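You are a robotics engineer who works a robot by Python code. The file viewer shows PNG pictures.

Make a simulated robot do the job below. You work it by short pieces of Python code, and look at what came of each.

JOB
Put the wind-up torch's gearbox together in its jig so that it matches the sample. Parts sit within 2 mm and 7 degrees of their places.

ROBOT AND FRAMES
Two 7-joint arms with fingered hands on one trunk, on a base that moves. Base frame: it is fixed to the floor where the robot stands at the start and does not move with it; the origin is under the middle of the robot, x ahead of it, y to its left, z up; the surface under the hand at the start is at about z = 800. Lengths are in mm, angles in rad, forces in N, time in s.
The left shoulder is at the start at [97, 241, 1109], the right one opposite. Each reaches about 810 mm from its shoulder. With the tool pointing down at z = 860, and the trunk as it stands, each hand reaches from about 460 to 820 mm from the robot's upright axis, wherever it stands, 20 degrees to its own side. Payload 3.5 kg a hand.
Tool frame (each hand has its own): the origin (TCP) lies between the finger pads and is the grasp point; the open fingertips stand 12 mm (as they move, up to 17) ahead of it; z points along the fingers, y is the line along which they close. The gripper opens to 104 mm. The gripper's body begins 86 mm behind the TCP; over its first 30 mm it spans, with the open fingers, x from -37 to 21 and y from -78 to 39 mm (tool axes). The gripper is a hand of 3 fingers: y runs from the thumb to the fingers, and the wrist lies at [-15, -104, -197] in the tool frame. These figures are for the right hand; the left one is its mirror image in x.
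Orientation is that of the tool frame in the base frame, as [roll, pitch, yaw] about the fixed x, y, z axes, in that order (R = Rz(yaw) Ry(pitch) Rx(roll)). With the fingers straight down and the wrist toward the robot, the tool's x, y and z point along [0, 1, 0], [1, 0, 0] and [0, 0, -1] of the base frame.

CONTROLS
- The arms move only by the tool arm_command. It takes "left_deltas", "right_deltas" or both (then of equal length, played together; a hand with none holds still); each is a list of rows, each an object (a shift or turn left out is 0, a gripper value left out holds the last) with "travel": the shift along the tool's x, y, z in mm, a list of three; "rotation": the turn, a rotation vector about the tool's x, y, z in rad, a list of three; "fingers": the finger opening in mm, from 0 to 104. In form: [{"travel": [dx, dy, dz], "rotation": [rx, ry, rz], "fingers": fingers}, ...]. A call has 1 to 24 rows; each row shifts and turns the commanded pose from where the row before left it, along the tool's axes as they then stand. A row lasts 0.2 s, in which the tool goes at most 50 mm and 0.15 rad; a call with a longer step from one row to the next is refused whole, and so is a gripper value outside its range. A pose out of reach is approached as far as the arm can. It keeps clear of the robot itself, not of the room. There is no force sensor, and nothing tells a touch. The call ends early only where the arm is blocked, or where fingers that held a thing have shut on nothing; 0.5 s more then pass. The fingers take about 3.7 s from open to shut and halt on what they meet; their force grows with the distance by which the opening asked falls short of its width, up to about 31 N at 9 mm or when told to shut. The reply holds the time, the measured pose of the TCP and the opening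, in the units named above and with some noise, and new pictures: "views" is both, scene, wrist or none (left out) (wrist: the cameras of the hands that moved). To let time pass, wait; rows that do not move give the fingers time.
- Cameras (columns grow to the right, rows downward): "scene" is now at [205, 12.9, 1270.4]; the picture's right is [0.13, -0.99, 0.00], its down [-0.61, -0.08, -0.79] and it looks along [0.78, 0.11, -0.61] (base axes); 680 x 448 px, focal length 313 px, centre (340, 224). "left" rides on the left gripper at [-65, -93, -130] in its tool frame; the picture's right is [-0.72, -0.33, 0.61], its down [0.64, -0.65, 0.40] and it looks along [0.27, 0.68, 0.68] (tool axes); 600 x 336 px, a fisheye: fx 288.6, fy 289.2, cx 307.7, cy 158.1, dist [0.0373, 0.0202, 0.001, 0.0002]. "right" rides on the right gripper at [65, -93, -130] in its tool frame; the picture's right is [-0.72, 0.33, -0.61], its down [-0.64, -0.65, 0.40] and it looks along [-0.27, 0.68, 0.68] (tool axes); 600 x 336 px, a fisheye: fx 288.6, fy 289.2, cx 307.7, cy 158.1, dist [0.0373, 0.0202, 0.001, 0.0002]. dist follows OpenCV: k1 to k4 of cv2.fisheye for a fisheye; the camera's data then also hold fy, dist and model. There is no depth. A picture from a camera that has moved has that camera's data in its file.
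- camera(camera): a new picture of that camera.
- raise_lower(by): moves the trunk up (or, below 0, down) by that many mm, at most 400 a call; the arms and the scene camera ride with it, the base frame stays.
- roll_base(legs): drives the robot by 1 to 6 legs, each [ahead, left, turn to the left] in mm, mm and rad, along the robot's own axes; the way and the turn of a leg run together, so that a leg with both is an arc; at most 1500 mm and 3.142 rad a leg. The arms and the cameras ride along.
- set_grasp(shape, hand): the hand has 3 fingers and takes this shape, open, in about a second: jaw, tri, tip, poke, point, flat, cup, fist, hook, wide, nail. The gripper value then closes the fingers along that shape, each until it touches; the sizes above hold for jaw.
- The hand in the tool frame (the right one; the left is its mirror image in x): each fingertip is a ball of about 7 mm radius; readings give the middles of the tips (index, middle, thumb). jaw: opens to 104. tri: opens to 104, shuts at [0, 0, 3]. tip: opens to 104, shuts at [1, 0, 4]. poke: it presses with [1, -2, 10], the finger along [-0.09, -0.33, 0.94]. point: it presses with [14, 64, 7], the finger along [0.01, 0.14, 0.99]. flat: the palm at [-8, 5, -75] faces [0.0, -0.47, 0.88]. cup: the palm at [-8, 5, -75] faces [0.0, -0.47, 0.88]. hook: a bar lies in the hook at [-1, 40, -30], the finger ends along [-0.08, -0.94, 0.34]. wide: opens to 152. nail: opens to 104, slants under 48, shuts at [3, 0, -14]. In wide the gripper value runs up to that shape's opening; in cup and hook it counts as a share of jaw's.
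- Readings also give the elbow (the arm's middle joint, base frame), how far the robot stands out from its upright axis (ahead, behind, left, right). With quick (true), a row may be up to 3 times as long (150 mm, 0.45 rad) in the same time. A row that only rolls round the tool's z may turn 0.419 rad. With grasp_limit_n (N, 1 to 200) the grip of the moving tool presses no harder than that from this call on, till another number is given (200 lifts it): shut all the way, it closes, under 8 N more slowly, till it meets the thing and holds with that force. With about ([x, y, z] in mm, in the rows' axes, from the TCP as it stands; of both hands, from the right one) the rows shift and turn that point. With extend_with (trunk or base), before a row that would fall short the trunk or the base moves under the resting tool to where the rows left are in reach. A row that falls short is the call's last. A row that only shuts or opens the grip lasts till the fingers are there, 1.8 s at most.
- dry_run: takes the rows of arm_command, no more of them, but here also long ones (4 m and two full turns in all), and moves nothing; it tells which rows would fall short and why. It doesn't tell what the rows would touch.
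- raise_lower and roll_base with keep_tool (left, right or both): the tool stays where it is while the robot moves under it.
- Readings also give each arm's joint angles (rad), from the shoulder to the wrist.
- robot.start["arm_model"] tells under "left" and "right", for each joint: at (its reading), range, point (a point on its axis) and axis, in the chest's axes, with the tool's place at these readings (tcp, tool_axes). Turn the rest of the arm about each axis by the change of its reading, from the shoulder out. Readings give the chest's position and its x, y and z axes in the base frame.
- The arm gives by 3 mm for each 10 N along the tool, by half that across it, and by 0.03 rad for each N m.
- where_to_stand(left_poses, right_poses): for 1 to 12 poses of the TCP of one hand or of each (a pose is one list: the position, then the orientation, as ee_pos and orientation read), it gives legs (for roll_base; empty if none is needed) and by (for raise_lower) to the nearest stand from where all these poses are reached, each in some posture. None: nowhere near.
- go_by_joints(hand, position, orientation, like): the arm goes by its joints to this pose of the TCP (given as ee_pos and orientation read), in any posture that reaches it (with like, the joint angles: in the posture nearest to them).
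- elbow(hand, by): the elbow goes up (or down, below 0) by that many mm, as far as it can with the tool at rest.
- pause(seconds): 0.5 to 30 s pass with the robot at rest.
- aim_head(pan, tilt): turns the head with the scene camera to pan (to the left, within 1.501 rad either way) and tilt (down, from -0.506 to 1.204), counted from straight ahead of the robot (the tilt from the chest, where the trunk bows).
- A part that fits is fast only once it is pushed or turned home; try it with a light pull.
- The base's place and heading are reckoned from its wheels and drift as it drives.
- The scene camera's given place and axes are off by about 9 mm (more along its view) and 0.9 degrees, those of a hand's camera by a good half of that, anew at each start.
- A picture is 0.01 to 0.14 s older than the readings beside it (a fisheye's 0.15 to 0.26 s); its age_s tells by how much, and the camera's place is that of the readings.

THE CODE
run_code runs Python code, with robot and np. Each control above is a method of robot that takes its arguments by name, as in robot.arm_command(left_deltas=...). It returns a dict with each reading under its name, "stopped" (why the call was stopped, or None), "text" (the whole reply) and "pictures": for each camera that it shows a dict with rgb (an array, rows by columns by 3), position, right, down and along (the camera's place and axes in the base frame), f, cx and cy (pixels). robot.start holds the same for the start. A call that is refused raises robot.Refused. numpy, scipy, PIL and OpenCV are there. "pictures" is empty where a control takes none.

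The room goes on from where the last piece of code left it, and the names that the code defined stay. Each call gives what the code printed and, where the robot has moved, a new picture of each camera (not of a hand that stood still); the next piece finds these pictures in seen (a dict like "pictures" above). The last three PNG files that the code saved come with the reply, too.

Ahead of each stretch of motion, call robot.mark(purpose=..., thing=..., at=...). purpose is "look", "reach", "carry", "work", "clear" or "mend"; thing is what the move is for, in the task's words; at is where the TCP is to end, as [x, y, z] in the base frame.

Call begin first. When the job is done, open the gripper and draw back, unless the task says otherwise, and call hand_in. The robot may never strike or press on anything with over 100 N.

Request:
begin()

```text
The code runs in /workdir/runs/start0.
t: 0.0
left_ee_pos: [429.1, 344.5, 1070.0]
left_orientation: [3.141, 0.0, 1.571]
left_gripper_width: 103.7
left_shape: jaw
left_fingertips: [[-6.2, 58.7, 3.9], [10.3, 58.9, 3.9], [0.6, -59.1, 1.6]]
left_joint angles: [1.171, 1.108, -0.124, 2.255, 1.344, -2.005, 0.735]
left_elbow: [225.9, 511.2, 1052.9]
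right_ee_pos: [561.1, -130.8, 1040.2]
right_orientation: [-3.141, 0.001, 1.571]
right_gripper_width: 103.6
right_shape: jaw
right_fingertips: [[6.3, 57.5, 3.7], [-11.0, 59.4, 4.3], [-0.4, -58.9, 2.4]]
right_joint angles: [1.518, 0.403, -0.759, 1.855, 0.794, -2.011, 0.915]
right_elbow: [378.5, -342.4, 1052.1]
trunk travel left (down, up): [-207.0, 547.0]
robot x, y, heading: [0.2, -1.9, 0.002]
stands out: [637.0, 240.0, 586.0, 412.0]
chest position: [77.7, 0.1, 1112.6]
chest axes: [[0.9769, 0.0, -0.2138], [0.0, 1.0, 0.0], [0.2138, 0.0, 0.9769]]
head pan, tilt: [0.134, 0.658]
at 0 s; pictures: scene, right, left
```

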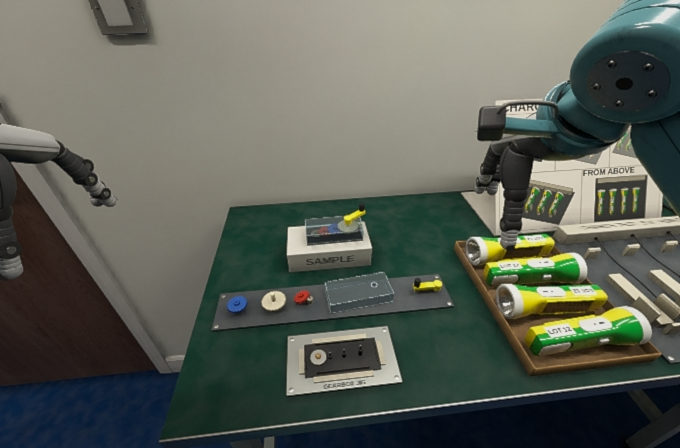

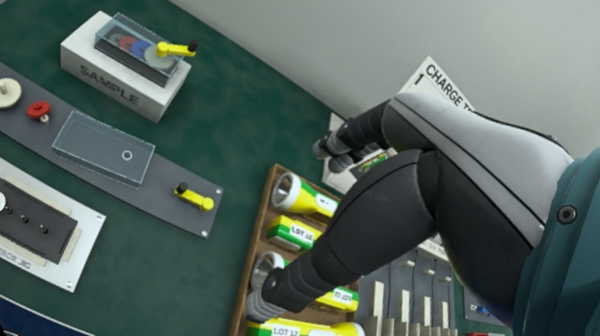

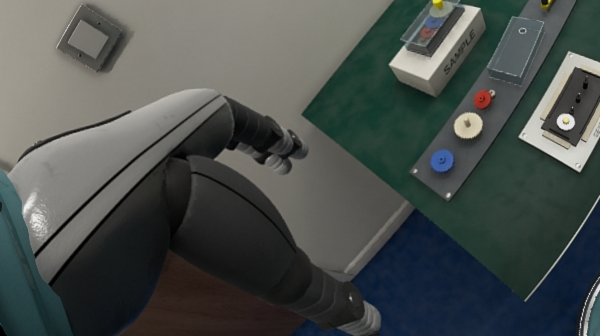

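```python
from PIL import Image
import cv2, json
print(robot.start.keys())
print(robot.start['text'])
for k,p in robot.start['pictures'].items():
    print(k,{a:(b if a!='rgb' else b.shape) for a,b in p.items()})
print(robot.start['arm_model'])
def crop(p,box,s,name):
    im=Image.fromarray(p['rgb'] if isinstance(p,dict) else p).crop(box)
    im=im.resize((int(im.width*s),int(im.height*s)),Image.BICUBIC); im.save(name)
P0=robot.start['pictures']
crop(P0['scene'],(200,190,470,410),4.5,'a.png')
crop(P0['right'],(0,0,260,300),4,'b.png')
crop(P0['left'],(380,0,600,210),5,'c.png')
```

```text
dict_keys(['stopped', 'text', 't', 'left_ee_pos', 'left_orientation', 'left_gripper_width', 'left_shape', 'left_fingertips', 'left_joint angles', 'left_elbow', 'right_ee_pos', 'right_orientation', 'right_gripper_width', 'right_shape', 'right_fingertips', 'right_joint angles', 'right_elbow', 'trunk travel left (down, up)', 'robot x, y, heading', 'stands out', 'chest position', 'chest axes', 'head pan, tilt', 'pictures', 'arm_model'])
t: 0.0
left_ee_pos: [429.1, 344.5, 1070.0]
left_orientation: [3.141, 0.0, 1.571]
left_gripper_width: 103.7
left_shape: jaw
left_fingertips: [[-6.2, 58.7, 3.9], [10.3, 58.9, 3.9], [0.6, -59.1, 1.6]]
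left_joint angles: [1.171, 1.108, -0.124, 2.255, 1.344, -2.005, 0.735]
left_elbow: [225.9, 511.2, 1052.9]
right_ee_pos: [561.1, -130.8, 1040.2]
right_orientation: [-3.141, 0.001, 1.571]
right_gripper_width: 103.6
right_shape: jaw
right_fingertips: [[6.3, 57.5, 3.7], [-11.0, 59.4, 4.3], [-0.4, -58.9, 2.4]]
right_joint angles: [1.518, 0.403, -0.759, 1.855, 0.794, -2.011, 0.915]
right_elbow: [378.5, -342.4, 1052.1]
trunk travel left (down, up): [-207.0, 547.0]
robot x, y, heading: [0.2, -1.9, 0.002]
stands out: [637.0, 240.0, 586.0, 412.0]
chest position: [77.7, 0.1, 1112.6]
chest axes: [[0.9769, 0.0, -0.2138], [0.0, 1.0, 0.0], [0.2138, 0.0, 0.9769]]
head pan, tilt: [0.134, 0.658]
scene {'position': array([ 205. ,   12.9, 1270.4]), 'right': array([ 0.1334, -0.9911,  0.    ]), 'down': array([-0.6064, -0.0816, -0.791 ]), 'along': array([ 0.7839,  0.1056, -0.6118]), 'f': 313.4, 'cx': 340.0, 'cy': 224.0, 'age_s': 0.073, 'rgb': (448, 680, 3)}
right {'position': array([ 467.8,  -66.9, 1171.5]), 'right': array([ 0.3263, -0.7196,  0.6129]), 'down': array([-0.6532, -0.6403, -0.4041]), 'along': array([ 0.6832, -0.2685, -0.679 ]), 'f': 288.6, 'cx': 307.7, 'cy': 158.1, 'fy': 289.2, 'dist': array([0.0373, 0.0202, 0.001 , 0.0002]), 'model': 'fisheye', 'age_s': 0.238, 'rgb': (336, 600, 3)}
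left {'position': array([ 335.3,  277.8, 1198.1]), 'right': array([-0.3264, -0.7193, -0.6132]), 'down': array([-0.652 ,  0.641 , -0.4049]), 'along': array([ 0.6843,  0.2678, -0.6782]), 'f': 288.6, 'cx': 307.7, 'cy': 158.1, 'fy': 289.2, 'dist': array([0.0373, 0.0202, 0.001 , 0.0002]), 'model': 'fisheye', 'age_s': 0.216, 'rgb': (336, 600, 3)}
{'left': {'at': [1.17024, 1.10898, -0.12339, 2.25444, 1.34321, -2.00503, 0.73461], 'range': [[-1.15192, 2.96706], [-0.40143, 2.56563], [-2.56563, 2.56563], [0.03491, 2.51327], [-2.86234, 2.86234], [-2.00713, 2.00713], [-3.00197, 3.00197]], 'point': [[20.0, 173.5, 0.0], [20.0, 240.5, 0.0], [57.1, 321.5, -15.7], [157.8, 509.0, -27.4], [186.4, 473.7, 54.5], [209.0, 358.6, 203.1], [250.8, 358.6, 167.2]], 'axis': [[0.0, -1.0, 0.0], [0.3899, 0.0, 0.9209], [-0.4102, -0.8953, 0.1737], [0.7702, -0.4421, -0.4598], [-0.1195, 0.608, -0.7849], [-0.4366, -0.7422, -0.5085], [-0.7587, 0.0, 0.6514]], 'slides': [False, False, False, False, False, False, False], 'tcp': [353.2, 343.5, 32.7], 'tool_axes': [[-0.0001, 1.0, 0.0], [0.9769, 0.0001, 0.2139], [0.2139, 0.0, -0.9769]]}, 'right': {'at': [1.51913, 0.40247, -0.75922, 1.85511, 0.79447, -2.0101, 0.91508], 'range': [[-1.15192, 2.96706], [-0.40143, 2.56563], [-2.56563, 2.56563], [0.03491, 2.51327], [-2.86234, 2.86234], [-2.00713, 2.00713], [-3.00197, 3.00197]], 'point': [[20.0, -173.5, 0.0], [20.0, -240.5, 0.0], [103.1, -276.0, -4.3], [305.9, -340.5, 6.1], [337.0, -282.2, 72.4], [344.0, -146.3, 204.0], [385.7, -146.3, 168.2]], 'axis': [[0.0, -1.0, 0.0], [-0.0517, 0.0, -0.9987], [0.9188, -0.3917, -0.0476], [-0.2482, -0.6674, 0.7021], [0.0368, 0.7178, 0.6953], [0.5167, -0.6092, 0.6016], [0.7585, -0.0001, -0.6517]], 'slides': [False, False, False, False, False, False, False], 'tcp': [488.2, -131.3, 33.7], 'tool_axes':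 [[-0.0003, 1.0, -0.0005], [0.9769, 0.0004, 0.2136], [0.2136, -0.0004, -0.9769]]}}
at 0 s; pictures: a.png, b.png, c.png
```

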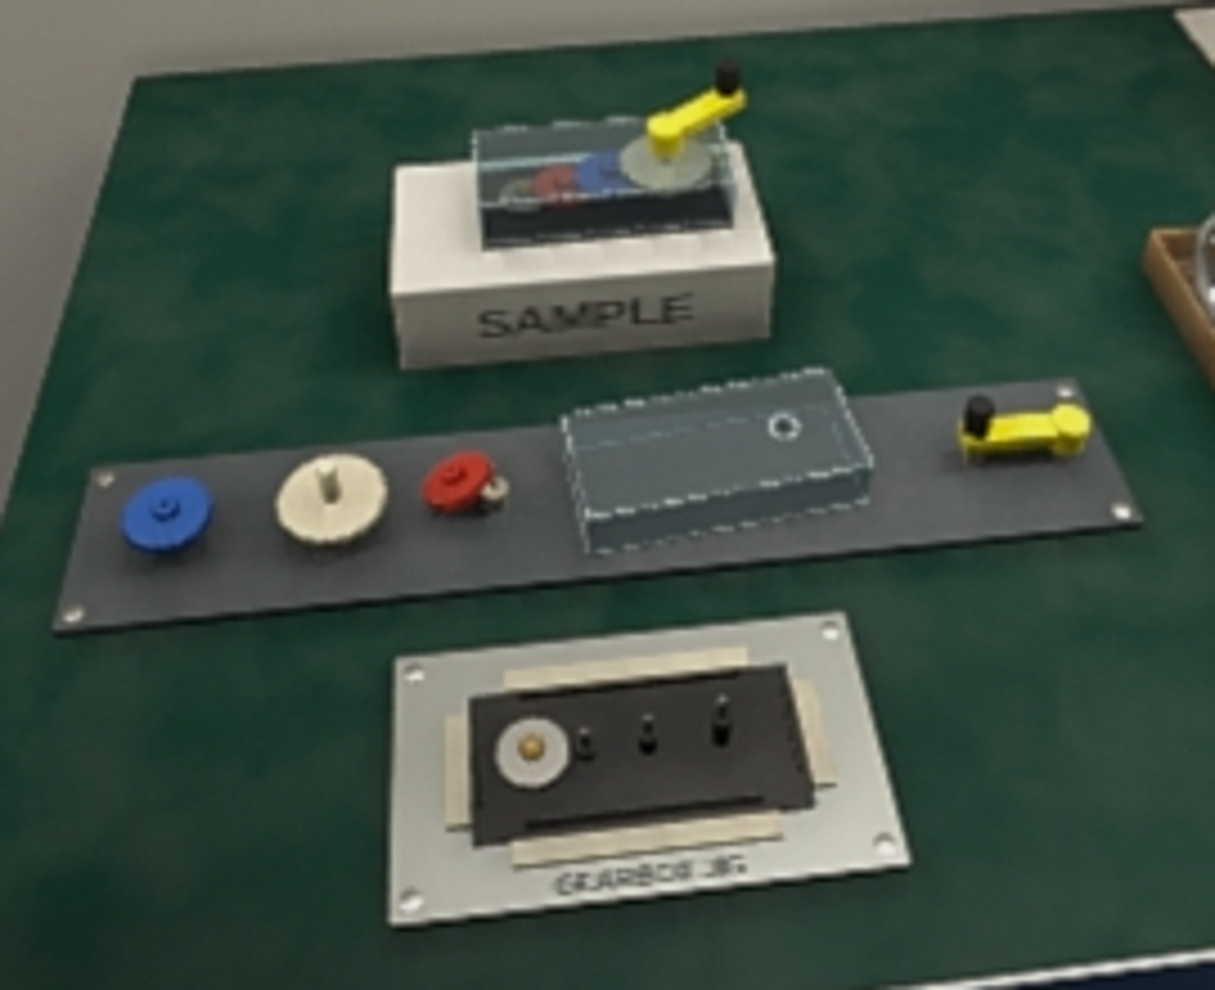

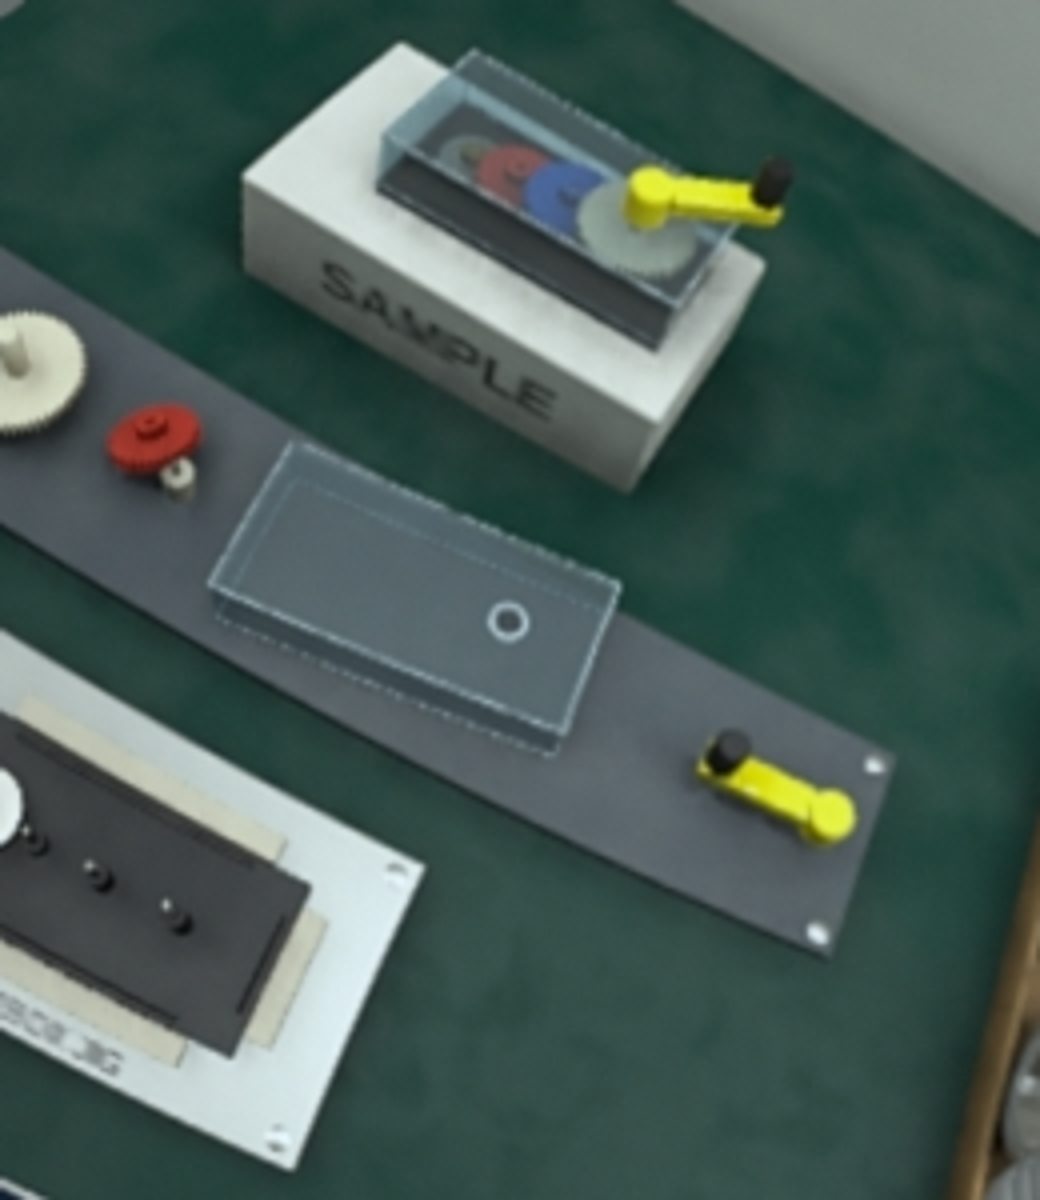

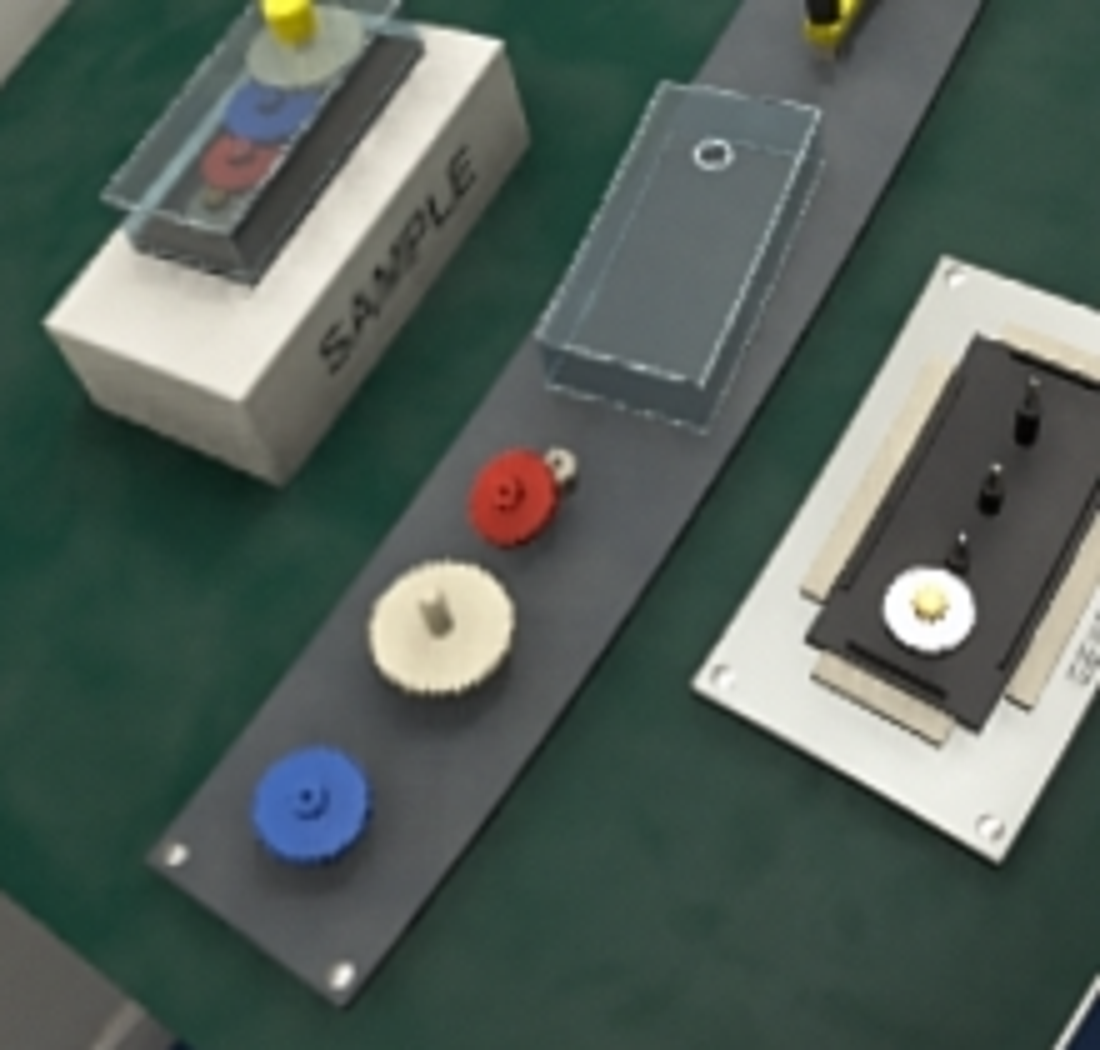

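```python
def shot(cam,n=6):
    ps=[robot.camera(camera=cam) for i in range(n)]
    p=dict(ps[-1]['pictures'][cam])
    st=np.array([q['pictures'][cam]['rgb'].astype(float) for q in ps])
    p['rgbf']=st.mean(0); p['rgb']=np.clip(p['rgbf']+.5,0,255).astype(np.uint8)
    for k in ('position','right','down','along'):
        p[k]=np.mean([q['pictures'][cam][k] for q in ps],0)
    p['reads']=[{k:v for k,v in q.items() if k not in('pictures',)} for q in ps]
    p['noise']=st.std(0).mean()
    return p
S0=shot('scene');L0=shot('left');R0=shot('right')
for p in (S0,L0,R0): print(p['noise'],p['position'],[r.get('t') for r in p['reads']])
print(R0['reads'][-1]['text'])
def crop(p,box,s,name,gamma=1):
    a=p['rgb'] if isinstance(p,dict) else p
    if gamma!=1: a=(255*(a/255.)**gamma).astype(np.uint8)
    im=Image.fromarray(a).crop(box)
    im=im.resize((int(im.width*s),int(im.height*s)),Image.LANCZOS); im.save(name); return im
crop(S0,(215,270,335,330),10,'a.png',.8)
crop(R0,(0,60,80,140),12,'b.png',.8)
crop(L0,(420,70,520,190),9,'c.png',.8)
```

```text
0.6636151622125561 [ 205.    12.9 1270.4] [None, None, None, None, None, None]
2.5438518886403787 [ 335.3  277.8 1198.1] [None, None, None, None, None, None]
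4.994402893037813 [ 467.8  -66.9 1171.5] [None, None, None, None, None, None]
taken
at 0 s; pictures: a.png, b.png, c.png
```

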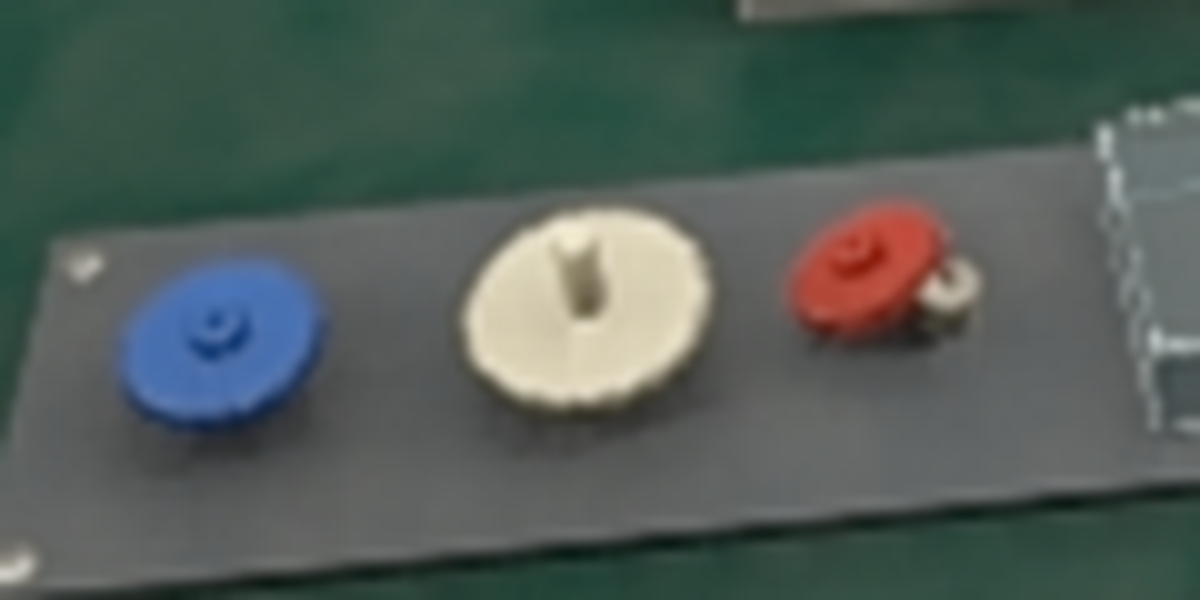

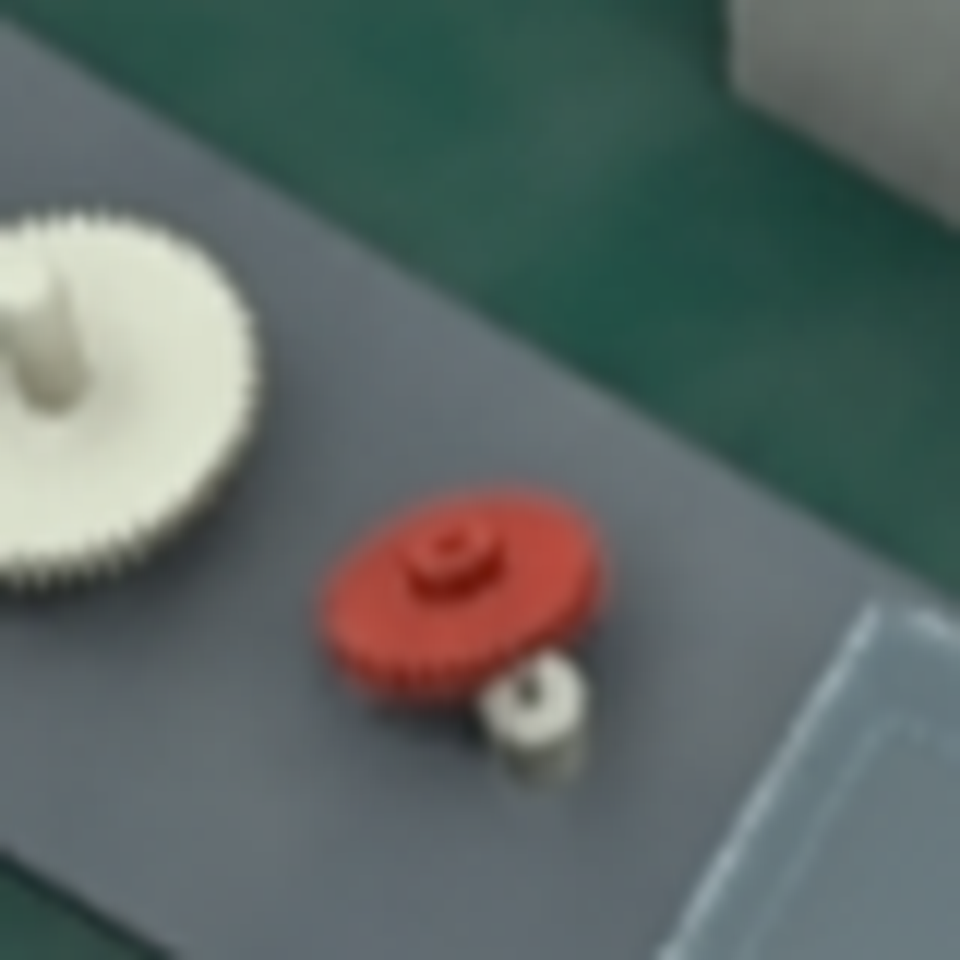

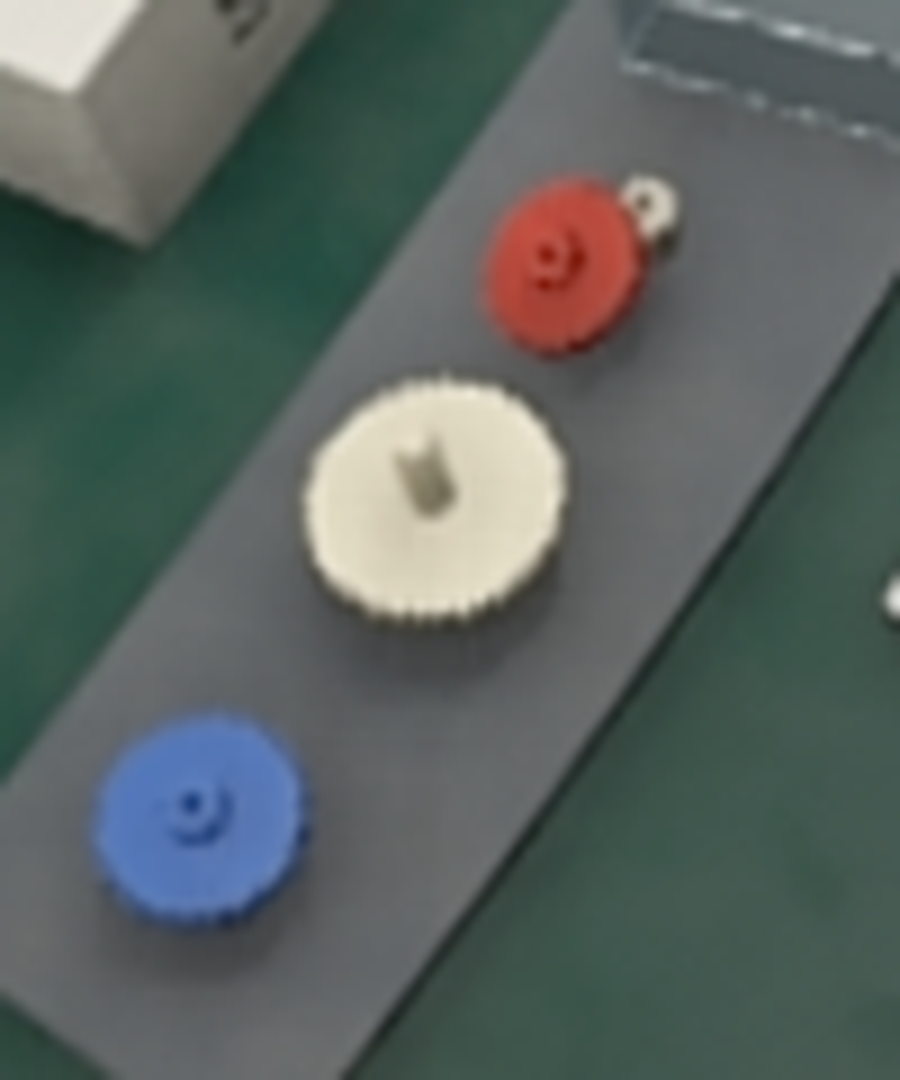

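```python
from scipy.spatial.transform import Rotation as Rot
from scipy.optimize import least_squares
np.set_printoptions(precision=2,suppress=True,linewidth=150)
def camR(p):
    M=np.array([p['right'],p['down'],p['along']]).T
    u,s,vt=np.linalg.svd(M); return u@vt
def proj_c(p,Xc):
    Xc=np.atleast_2d(Xc)
    if p.get('model')=='fisheye':
        r=np.hypot(Xc[:,0],Xc[:,1]); th=np.arctan2(r,Xc[:,2]); k=p['dist']
        td=th*(1+k[0]*th**2+k[1]*th**4+k[2]*th**6+k[3]*th**8); s=td/np.maximum(r,1e-9)
        return np.c_[p['cx']+p['f']*Xc[:,0]*s,p['cy']+p['fy']*Xc[:,1]*s]
    return np.c_[p['cx']+p['f']*Xc[:,0]/Xc[:,2],p['cy']+p['f']*Xc[:,1]/Xc[:,2]]
def ray_c(p,uv):
    uv=np.atleast_2d(np.array(uv,float))
    if p.get('model')=='fisheye':
        a=(uv[:,0]-p['cx'])/p['f'];b=(uv[:,1]-p['cy'])/p['fy'];td=np.hypot(a,b);th=td.copy();k=p['dist']
        for i in range(30): th=td/(1+k[0]*th**2+k[1]*th**4+k[2]*th**6+k[3]*th**8)
        s=np.sin(th)/np.maximum(td,1e-9); return np.c_[a*s,b*s,np.cos(th)]
    d=np.c_[(uv[:,0]-p['cx'])/p['f'],(uv[:,1]-p['cy'])/p['f'],np.ones(len(uv))]
    return d/np.linalg.norm(d,axis=1)[:,None]
def proj(p,X): return proj_c(p,(np.atleast_2d(X)-p['position'])@camR(p))
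def ray(p,uv): return ray_c(p,uv)@camR(p).T
def onz(p,uv,z):
    d=ray(p,uv); return p['position']+d*((z-p['position'][2])/d[:,2])[:,None]
def tri(obs):
    A=np.zeros((3,3));b=np.zeros(3)
    for p,uv in obs:
        d=ray(p,uv)[0];M=np.eye(3)-np.outer(d,d);A+=M;b+=M@p['position']
    X=np.linalg.solve(A,b)
    return X,[np.round(proj(p,X)[0]-uv,1) for p,uv in obs]
sa=lambda x,y:np.array([200+x/4.5,190+y/4.5]); ra=lambda x,y:np.array([x/4,y/4]); la=lambda x,y:np.array([380+x/5,y/5])
pts={'sFL':[(S0,sa(105,479)),(L0,la(176,853))],'sNL':[(S0,sa(73,613)),(L0,la(342,975))],
'sFR':[(S0,sa(1066,391)),(R0,ra(875,765))],'sNR':[(S0,sa(1122,512)),(R0,ra(818,933))],
'jFL':[(S0,sa(414,673)),(L0,la(722,677))],'jNL':[(S0,sa(411,902)),(L0,la(990,828))],
'jFR':[(S0,sa(830,631)),(L0,la(955,275)),(R0,ra(397,875))],'jNR':[(S0,sa(884,844)),(R0,ra(278,1138))],
'hole':[(S0,sa(785,427)),(L0,la(713,154)),(R0,ra(508,621))],
'red':[(S0,sa(455,470)),(L0,la(504,492)),(R0,ra(150,421))],
'redstand':[(S0,sa(494,489)),(L0,la(560,464)),(R0,ra(178,472))],
'cream':[(S0,sa(327,468)),(L0,la(431,595)),(R0,ra(7,333))],
'blue':[(S0,sa(165,505)),(L0,la(307,796))],
'pin1':[(S0,sa(585,731)),(L0,la(964,538)),(R0,ra(27,831))],
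'pin2':[(S0,sa(648,718)),(L0,la(997,468)),(R0,ra(89,867))],
'pin3':[(S0,sa(723,699)),(L0,la(1035,382)),(R0,ra(166,904))],
'mot':[(S0,sa(531,745)),(L0,la(930,598))],
'crankhub':[(S0,sa(1071,418)),(R0,ra(830,812))],'knob':[(S0,sa(980,405)),(R0,ra(733,745))],
'shub':[(S0,sa(665,125)),(R0,ra(650,182))],'sknob':[(S0,sa(728,66)),(R0,ra(778,168))],
}
for k,o in pts.items(): print(k,*tri(o))
crop(S0,(280,195,380,275),11,'a.png',.8)
crop(R0,(80,0,210,100),9,'b.png',.8)
crop(L0,(385,0,490,70),11,'c.png',.8)
```

```text
sFL [561.79 285.49 794.97] [array([ 0.3, -0.6]), array([0.3, 0.7])]
sNL [495.71 269.15 796.52] [array([ 0., -0.]), array([0. , 0.1])]
sFR [ 672.84 -119.91  790.62] [array([-2.8, -1.2]), array([2. , 3.4])]
sNR [ 608.9  -137.    786.49] [array([-3., -1.]), array([2.5, 3.2])]
jFL [485.9  131.07 800.52] [array([ 0. , -0.1]), array([0. , 0.1])]
jNL [404.63 111.34 801.5 ] [array([-0.3,  0.6]), array([-0.2, -0.6])]
jFR [525.75 -18.28 805.65] [array([-1.1, -2.8]), array([-3.3, -0.1]), array([-1. ,  8.2])]
jNR [452.02 -36.06 791.42] [array([-3.4, -1.9]), array([2.7, 4.3])]
hole [601.19   4.08 831.56] [array([-1. , -2.6]), array([-2.2, -0.3]), array([-1.1,  6.9])]
red [573.69 137.11 815.93] [array([-1. , -2.5]), array([-2.1, -0.7]), array([-1.3,  6.6])]
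redstand [568.81 118.59 813.65] [array([-0.4, -2.8]), array([-2.4, -0.3]), array([-1.9,  6.8])]
cream [554.05 182.07 833.38] [array([-0.6, -2.6]), array([-2.4, -0.8]), array([-1.9,  6.7])]
blue [537.27 244.77 814.85] [array([ 0.2, -0.4]), array([0.2, 0.5])]
pin1 [463.59  64.72 821.15] [array([-0.9, -2.4]), array([-4.3, -1.1]), array([-1.8,  9. ])]
pin2 [468.48  43.82 825.78] [array([-1.1, -2.4]), array([-4.1, -0.9]), array([-1.5,  8.8])]
pin3 [474.57  19.29 833.38] [array([-1.3, -2.5]), array([-4.2, -0.7]), array([-1.3,  9.4])]
mot [454.62  80.53 817.28] [array([-0.,  0.]), array([-0., -0.])]
crankhub [ 635.89 -113.82  812.6 ] [array([-3.1, -1.2]), array([2.4, 3.8])]
knob [626.28 -73.76 825.87] [array([-2.7, -1.4]), array([1.9, 3.9])]
shub [721.39  68.81 890.71] [array([-1.2, -2.2]), array([-0.5,  4. ])]
sknob [751.43  42.68 904.93] [array([-1., -2.]), array([-0.6,  3.6])]
at 0 s; pictures: a.png, b.png, c.png
```

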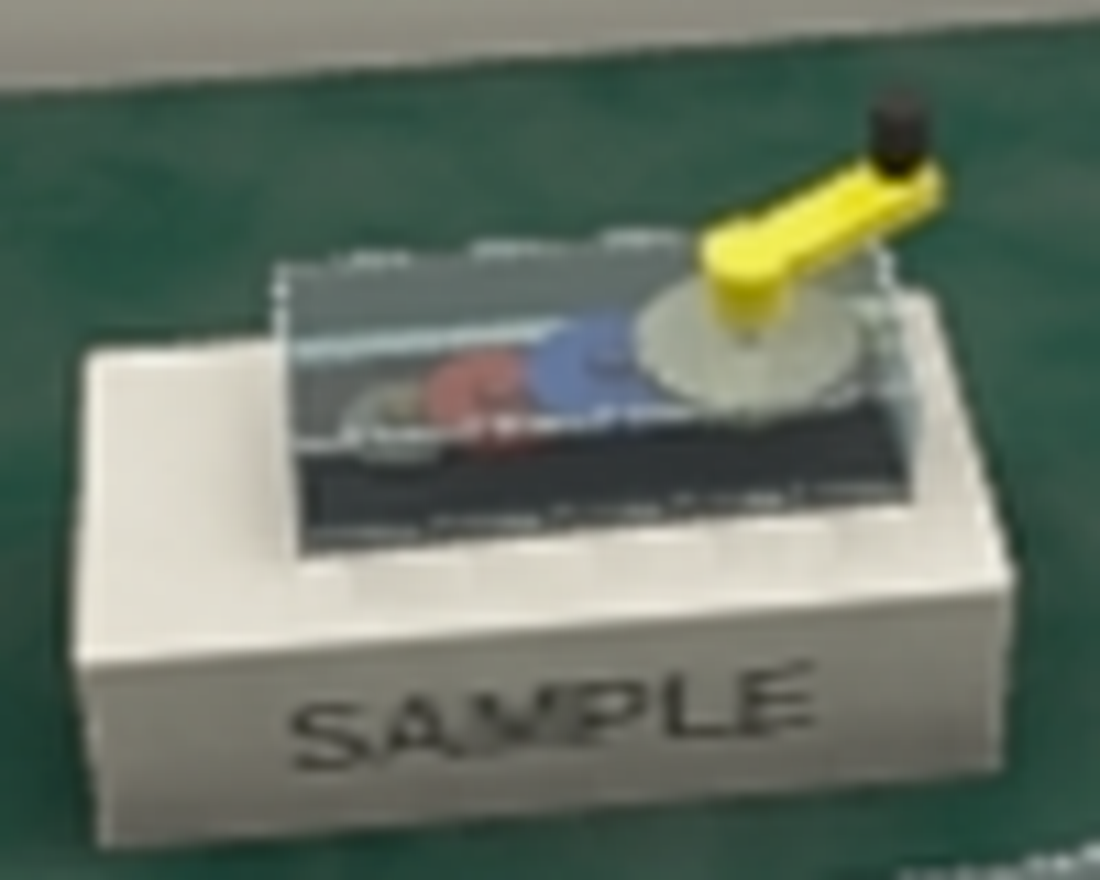

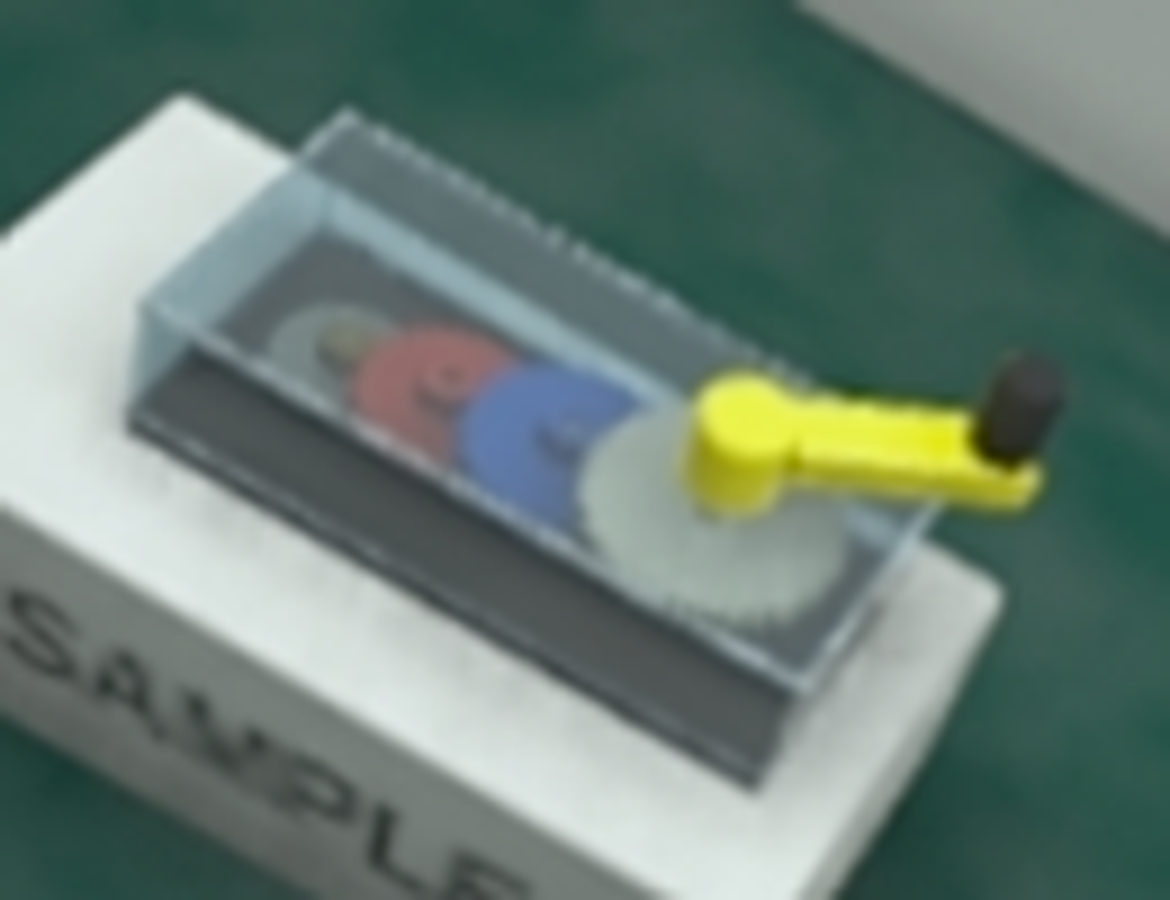

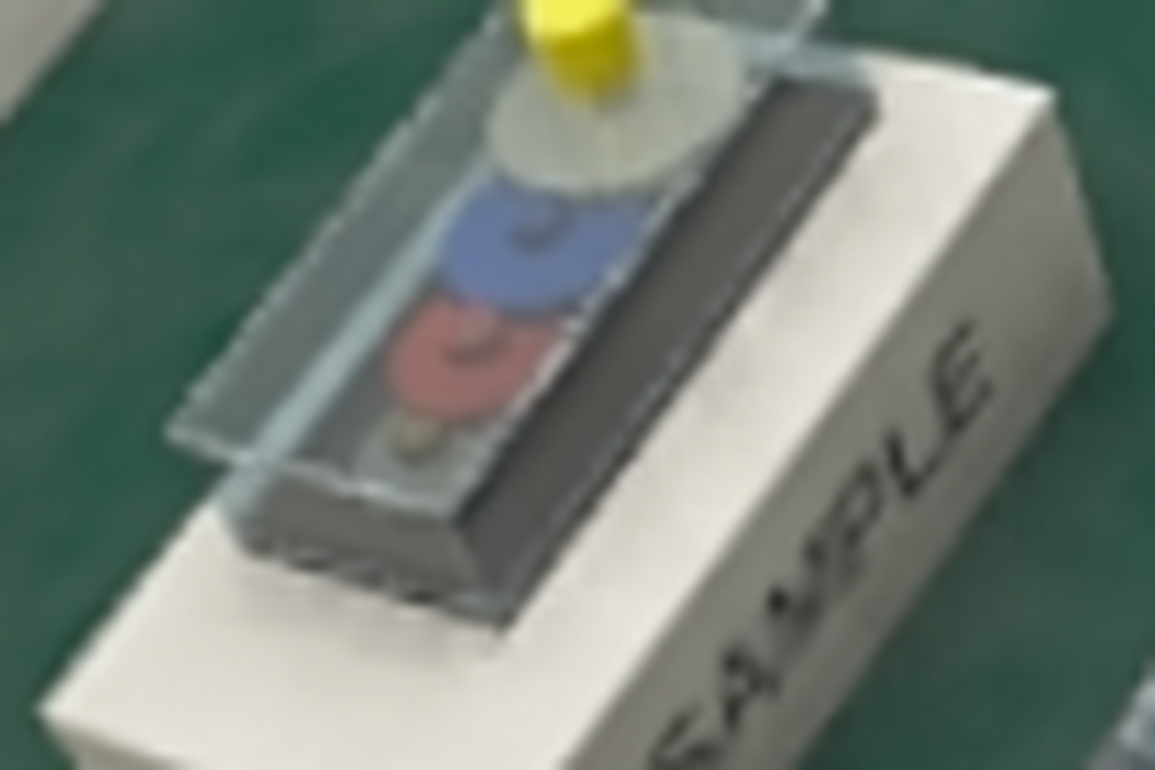

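```python
names=list(pts.keys()); cams={'S':S0,'L':L0,'R':R0}
def adj(p,d):
    q={k:v for k,v in p.items()}; R=camR(p)@Rot.from_rotvec(d[3:]).as_matrix()
    q['position']=p['position']+camR(p)@d[:3]; q['right'],q['down'],q['along']=R.T; return q
def res(x):
    cs={id(S0):adj(S0,x[0:6]),id(L0):adj(L0,x[6:12]),id(R0):adj(R0,x[12:18])}
    X=x[18:].reshape(-1,3); r=[x[0:3]/6,x[3:6]/.01,x[6:9]/3,x[9:12]/.006,x[12:15]/3,x[15:18]/.006]
    for k,Xi in zip(names,X):
        for p,uv in pts[k]: r.append((proj(cs[id(p)],Xi)[0]-uv)/.4)
    r.append((X[:4,2]-X[:4,2].mean())/.2); r.append((X[4:8,2]-X[4:8,2].mean())/.2)
    return np.concatenate(r)
x0=np.r_[np.zeros(18),np.concatenate([tri(pts[k])[0] for k in names])]
s=least_squares(res,x0,x_scale='jac'); print(s.cost); print(s.x[:18].reshape(3,6)*[1,1,1,57.3,57.3,57.3])
W0=dict(zip(names,s.x[18:].reshape(-1,3)))
for k in names: print(k,W0[k])
S0a,L0a,R0a=adj(S0,s.x[:6]),adj(L0,s.x[6:12]),adj(R0,s.x[12:18])
def Rdown(yawdeg): return Rot.from_euler('xyz',[np.pi,0,np.radians(yawdeg)]).as_matrix()
def pose(p,R): return [float(v) for v in p]+[float(v) for v in Rot.from_matrix(R).as_euler('xyz')]
Rt=Rot.from_rotvec([-.44,0,0]).as_matrix()@Rdown(80)
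gears=[pose([574,135,812],Rt),pose([463,65,820],Rdown(105)),pose([463,65,880],Rdown(105)),pose([537,245,815],Rdown(105)),pose([474,19,890],Rdown(105))]
rest=[pose([595,35,825],Rdown(112)),pose([636,-114,815],Rdown(105))]
for h in ('left','right'):
    print(h,robot.where_to_stand(**{h+'_poses':gears})['text'])
    print(h,robot.where_to_stand(**{h+'_poses':gears+rest})['text'])
    for a in (140,160,180,200):
        print(h,a,robot.where_to_stand(**{h+'_poses':[pose([636,-114,815],Rdown(a)),pose([474,19,860],Rdown(a-145))]})['text'])
```

```text
13.502604434093396
[[-0.6  -1.21 -0.59  0.38 -0.36  0.41]
 [-1.26 -0.97  5.91 -0.34 -0.42 -0.05]
 [ 1.32  3.63 -4.67 -0.17 -0.   -0.22]]
sFL [562.66 290.84 801.96]
sNL [498.01 274.73 801.97]
sFR [ 663.95 -116.61  801.97]
sNR [ 599.26 -132.54  801.95]
jFL [490.67 137.82 801.16]
jNL [409.77 117.75 801.16]
jFR [528.75 -15.31 801.17]
jNR [448.15 -34.78 801.2 ]
hole [605.79   7.53 825.95]
red [575.59 142.07 814.05]
redstand [571.12 123.24 811.23]
cream [555.15 186.86 832.85]
blue [539.56 250.78 819.56]
pin1 [465.03  68.39 819.25]
pin2 [470.02  47.35 823.56]
pin3 [476.38  22.68 830.73]
mot [460.44  86.76 815.43]
crankhub [ 627.25 -110.52  824.44]
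knob [619.04 -71.76 835.62]
shub [721.64  70.95 891.26]
sknob [753.97  44.96 903.82]
left legs: []
by: 0.0
left legs: [[0.0, -225.0, 0.0]]
by: 0.0
left 140 legs: [[75.0, -75.0, 0.0], [0.0, 0.0, -0.262]]
by: 0.0
left 160 legs: [[75.0, -150.0, 0.0]]
by: -200.0
left 180 legs: [[75.0, -225.0, 0.0]]
by: -100.0
left 200 legs: [[75.0, -300.0, 0.0]]
by: -100.0
right legs: [[0.0, 150.0, 0.0]]
by: -100.0
right legs: [[0.0, 150.0, 0.0]]
by: -100.0
right 140 legs: [[0.0, 0.0, 0.262]]
by: 0.0
right 160 legs: [[75.0, 0.0, 0.0]]
by: 0.0
right 180 legs: [[75.0, 0.0, 0.0]]
by: -100.0
right 200 legs: [[150.0, -75.0, 0.0]]
by: 0.0
at 0 s; pictures: scene
```

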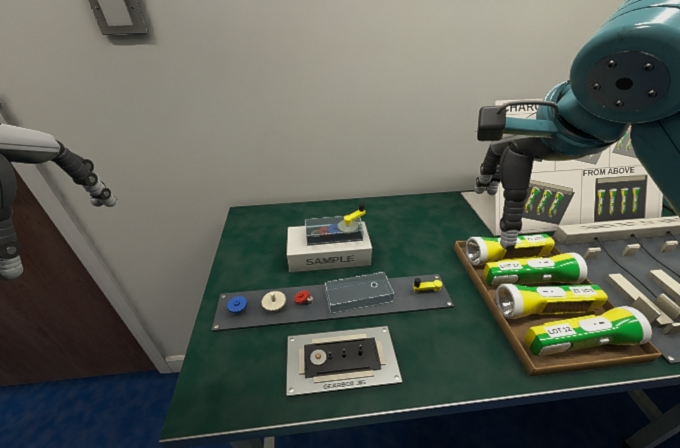

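```python
AM=robot.start['arm_model']
def fk(h,q,ch=None):
    ch=ch or robot.start; m=AM[h]; R=np.eye(3);t=np.zeros(3)
    for qi,a0,p,ax in zip(q,m['at'],m['point'],m['axis']):
        ax=np.array(ax);ax/=np.linalg.norm(ax);Ri=Rot.from_rotvec(ax*(qi-a0)).as_matrix();p=np.array(p)
        t=t+R@(p-Ri@p);R=R@Ri
    C=np.array(ch['chest axes']).T
    return np.array(ch['chest position'])+C@(R@np.array(m['tcp'])+t), C@R@np.array(m['tool_axes']).T
print(fk('left',robot.start['left_joint angles']))
def ik(h,p,R,q0=None,dz=0,marg=.03):
    m=AM[h];lo,hi=np.array(m['range']).T; q0=np.clip(np.array(m['at'] if q0 is None else q0),lo+marg+.01,hi-marg-.01)
    def f(q):
        a,B=fk(h,q); return np.r_[a+[0,0,dz]-p,200*Rot.from_matrix(B@R.T).as_rotvec(),.3*(q-q0)]
    s=least_squares(f,q0,bounds=(lo+marg,hi-marg),max_nfev=40); return np.linalg.norm(s.fun[:6]),s.x
for h,nm,p in [('left','pin1',[465,68,820]),('left','pin3hi',[476,22,880]),('left','red',[575,140,812]),('left','blue',[540,250,820]),('left','cover',[595,35,825]),('right','cover',[595,35,825]),('right','jig',[470,50,830]),('right','pin3',[476,22,870]),('right','crank',[627,-110,820])]:
    print(h,nm,[(y,int(ik(h,np.array(p),Rdown(y))[0])) for y in range(-30,241,15)])
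```

```text
(array([ 429.68,  343.07, 1069.02]), array([[ 0.,  1.,  0.],
       [ 1., -0., -0.],
       [-0.,  0., -1.]]))
left pin1 [(-30, 0), (-15, 0), (0, 0), (15, 0), (30, 0), (45, 0), (60, 0), (75, 0), (90, 0), (105, 0), (120, 0), (135, 0), (150, 0), (165, 0), (180, 11), (195, 0), (210, 19), (225, 43), (240, 65)]
left pin3hi [(-30, 0), (-15, 0), (0, 0), (15, 0), (30, 0), (45, 0), (60, 0), (75, 0), (90, 0), (105, 0), (120, 0), (135, 0), (150, 0), (165, 0), (180, 0), (195, 0), (210, 9), (225, 36), (240, 66)]
left red [(-30, 0), (-15, 0), (0, 0), (15, 0), (30, 0), (45, 0), (60, 0), (75, 0), (90, 0), (105, 0), (120, 0), (135, 0), (150, 0), (165, 0), (180, 25), (195, 27), (210, 12), (225, 1), (240, 6)]
left blue [(-30, 0), (-15, 0), (0, 0), (15, 0), (30, 0), (45, 0), (60, 0), (75, 0), (90, 0), (105, 0), (120, 0), (135, 0), (150, 0), (165, 0), (180, 0), (195, 0), (210, 0), (225, 0), (240, 15)]
left cover [(-30, 0), (-15, 0), (0, 0), (15, 0), (30, 0), (45, 0), (60, 0), (75, 0), (90, 0), (105, 0), (120, 0), (135, 0), (150, 0), (165, 0), (180, 0), (195, 14), (210, 27), (225, 36), (240, 47)]
right cover [(-30, 55), (-15, 45), (0, 32), (15, 17), (30, 0), (45, 0), (60, 0), (75, 0), (90, 0), (105, 0), (120, 0), (135, 0), (150, 0), (165, 0), (180, 0), (195, 0), (210, 12), (225, 28), (240, 42)]
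right jig [(-30, 42), (-15, 17), (0, 0), (15, 0), (30, 0), (45, 0), (60, 0), (75, 0), (90, 0), (105, 0), (120, 0), (135, 0), (150, 0), (165, 0), (180, 0), (195, 0), (210, 0), (225, 0), (240, 0)]
right pin3 [(-30, 27), (-15, 6), (0, 0), (15, 0), (30, 0), (45, 0), (60, 0), (75, 0), (90, 0), (105, 0), (120, 0), (135, 0), (150, 0), (165, 0), (180, 0), (195, 0), (210, 0), (225, 0), (240, 0)]
right crank [(-30, 24), (-15, 10), (0, 0), (15, 0), (30, 0), (45, 0), (60, 0), (75, 0), (90, 0), (105, 0), (120, 0), (135, 0), (150, 0), (165, 0), (180, 0), (195, 0), (210, 14), (225, 28), (240, 39)]
at 0 s; pictures: none, as the robot has not moved
```

```python
from scipy import ndimage as ndi
def basis(n):
    n=np.array(n,float);n/=np.linalg.norm(n);a=np.cross([0,1,0],n);a/=np.linalg.norm(a);return a,np.cross(n,a),n
def circ(c,n,r,N=180):
    a,b,n=basis(n);t=np.linspace(0,2*np.pi,N,endpoint=False);return np.array(c)+r*(np.outer(np.cos(t),a)+np.outer(np.sin(t),b))
def chan(p,col):
    a=p['rgbf'] if 'rgbf' in p else p['rgb'].astype(float)
    return {'red':a[...,0]-a[...,1],'blue':a[...,2]-a[...,0],'lum':a.mean(2),'yel':(a[...,0]+a[...,1])/2-a[...,2]}[col]
def outline(p,col,c,rmax,thr,N=72,rmin=0):
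    im=chan(p,col);out=[]
    for t in np.linspace(0,2*np.pi,N,endpoint=False):
        r=np.arange(rmin,rmax,.1);v=ndi.map_coordinates(im,[c[1]+r*np.sin(t),c[0]+r*np.cos(t)],order=1)
        i=np.where((v[:-1]>thr)&(v[1:]<=thr))[0]
        if len(i): out.append([c[0]+r[i[-1]]*np.cos(t),c[1]+r[i[-1]]*np.sin(t)])
    return np.array(out)
def sil_dist(P,E):
    # signed distance of points E to the convex hull of P
    t=np.linspace(0,2*np.pi,240,endpoint=False);D=np.c_[np.cos(t),np.sin(t)]
    return (E@D.T-(P@D.T).max(0)).max(1)
def disc_pts(c,n,r,h):
    n=np.array(n,float);n/=np.linalg.norm(n);return np.r_[circ(c+n*h/2,n,r),circ(c-n*h/2,n,r)]
for col,cs,X in (('red',(S0a,L0a,R0a),[575,140,810]),('blue',(S0a,L0a),[539,251,813])):
    Es=[outline(p,col,proj(p,X)[0],20,50) for p in cs]
    def f(x): return np.concatenate([sil_dist(proj(p,disc_pts(x[:3],[x[3],x[4],1],x[5],3.5)),E) for p,E in zip(cs,Es)])
    s=least_squares(f,np.r_[X,0,0,15],loss='soft_l1',f_scale=.3);print(col,s.x,np.std(s.fun))
crop(R0,(0,160,110,300),8,'a.png',.6)
crop(L0,(510,45,600,180),8,'b.png',.6)
crop(S0,(280,320,410,400),9,'c.png',.6)
```

```text
red [575.21 140.5  810.06   0.13   0.45  14.59] 0.4292651540085222
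blue [539.72 251.38 816.03   0.05   0.    17.18] 0.17443788008347494
at 0 s; pictures: a.png, b.png, c.png
```

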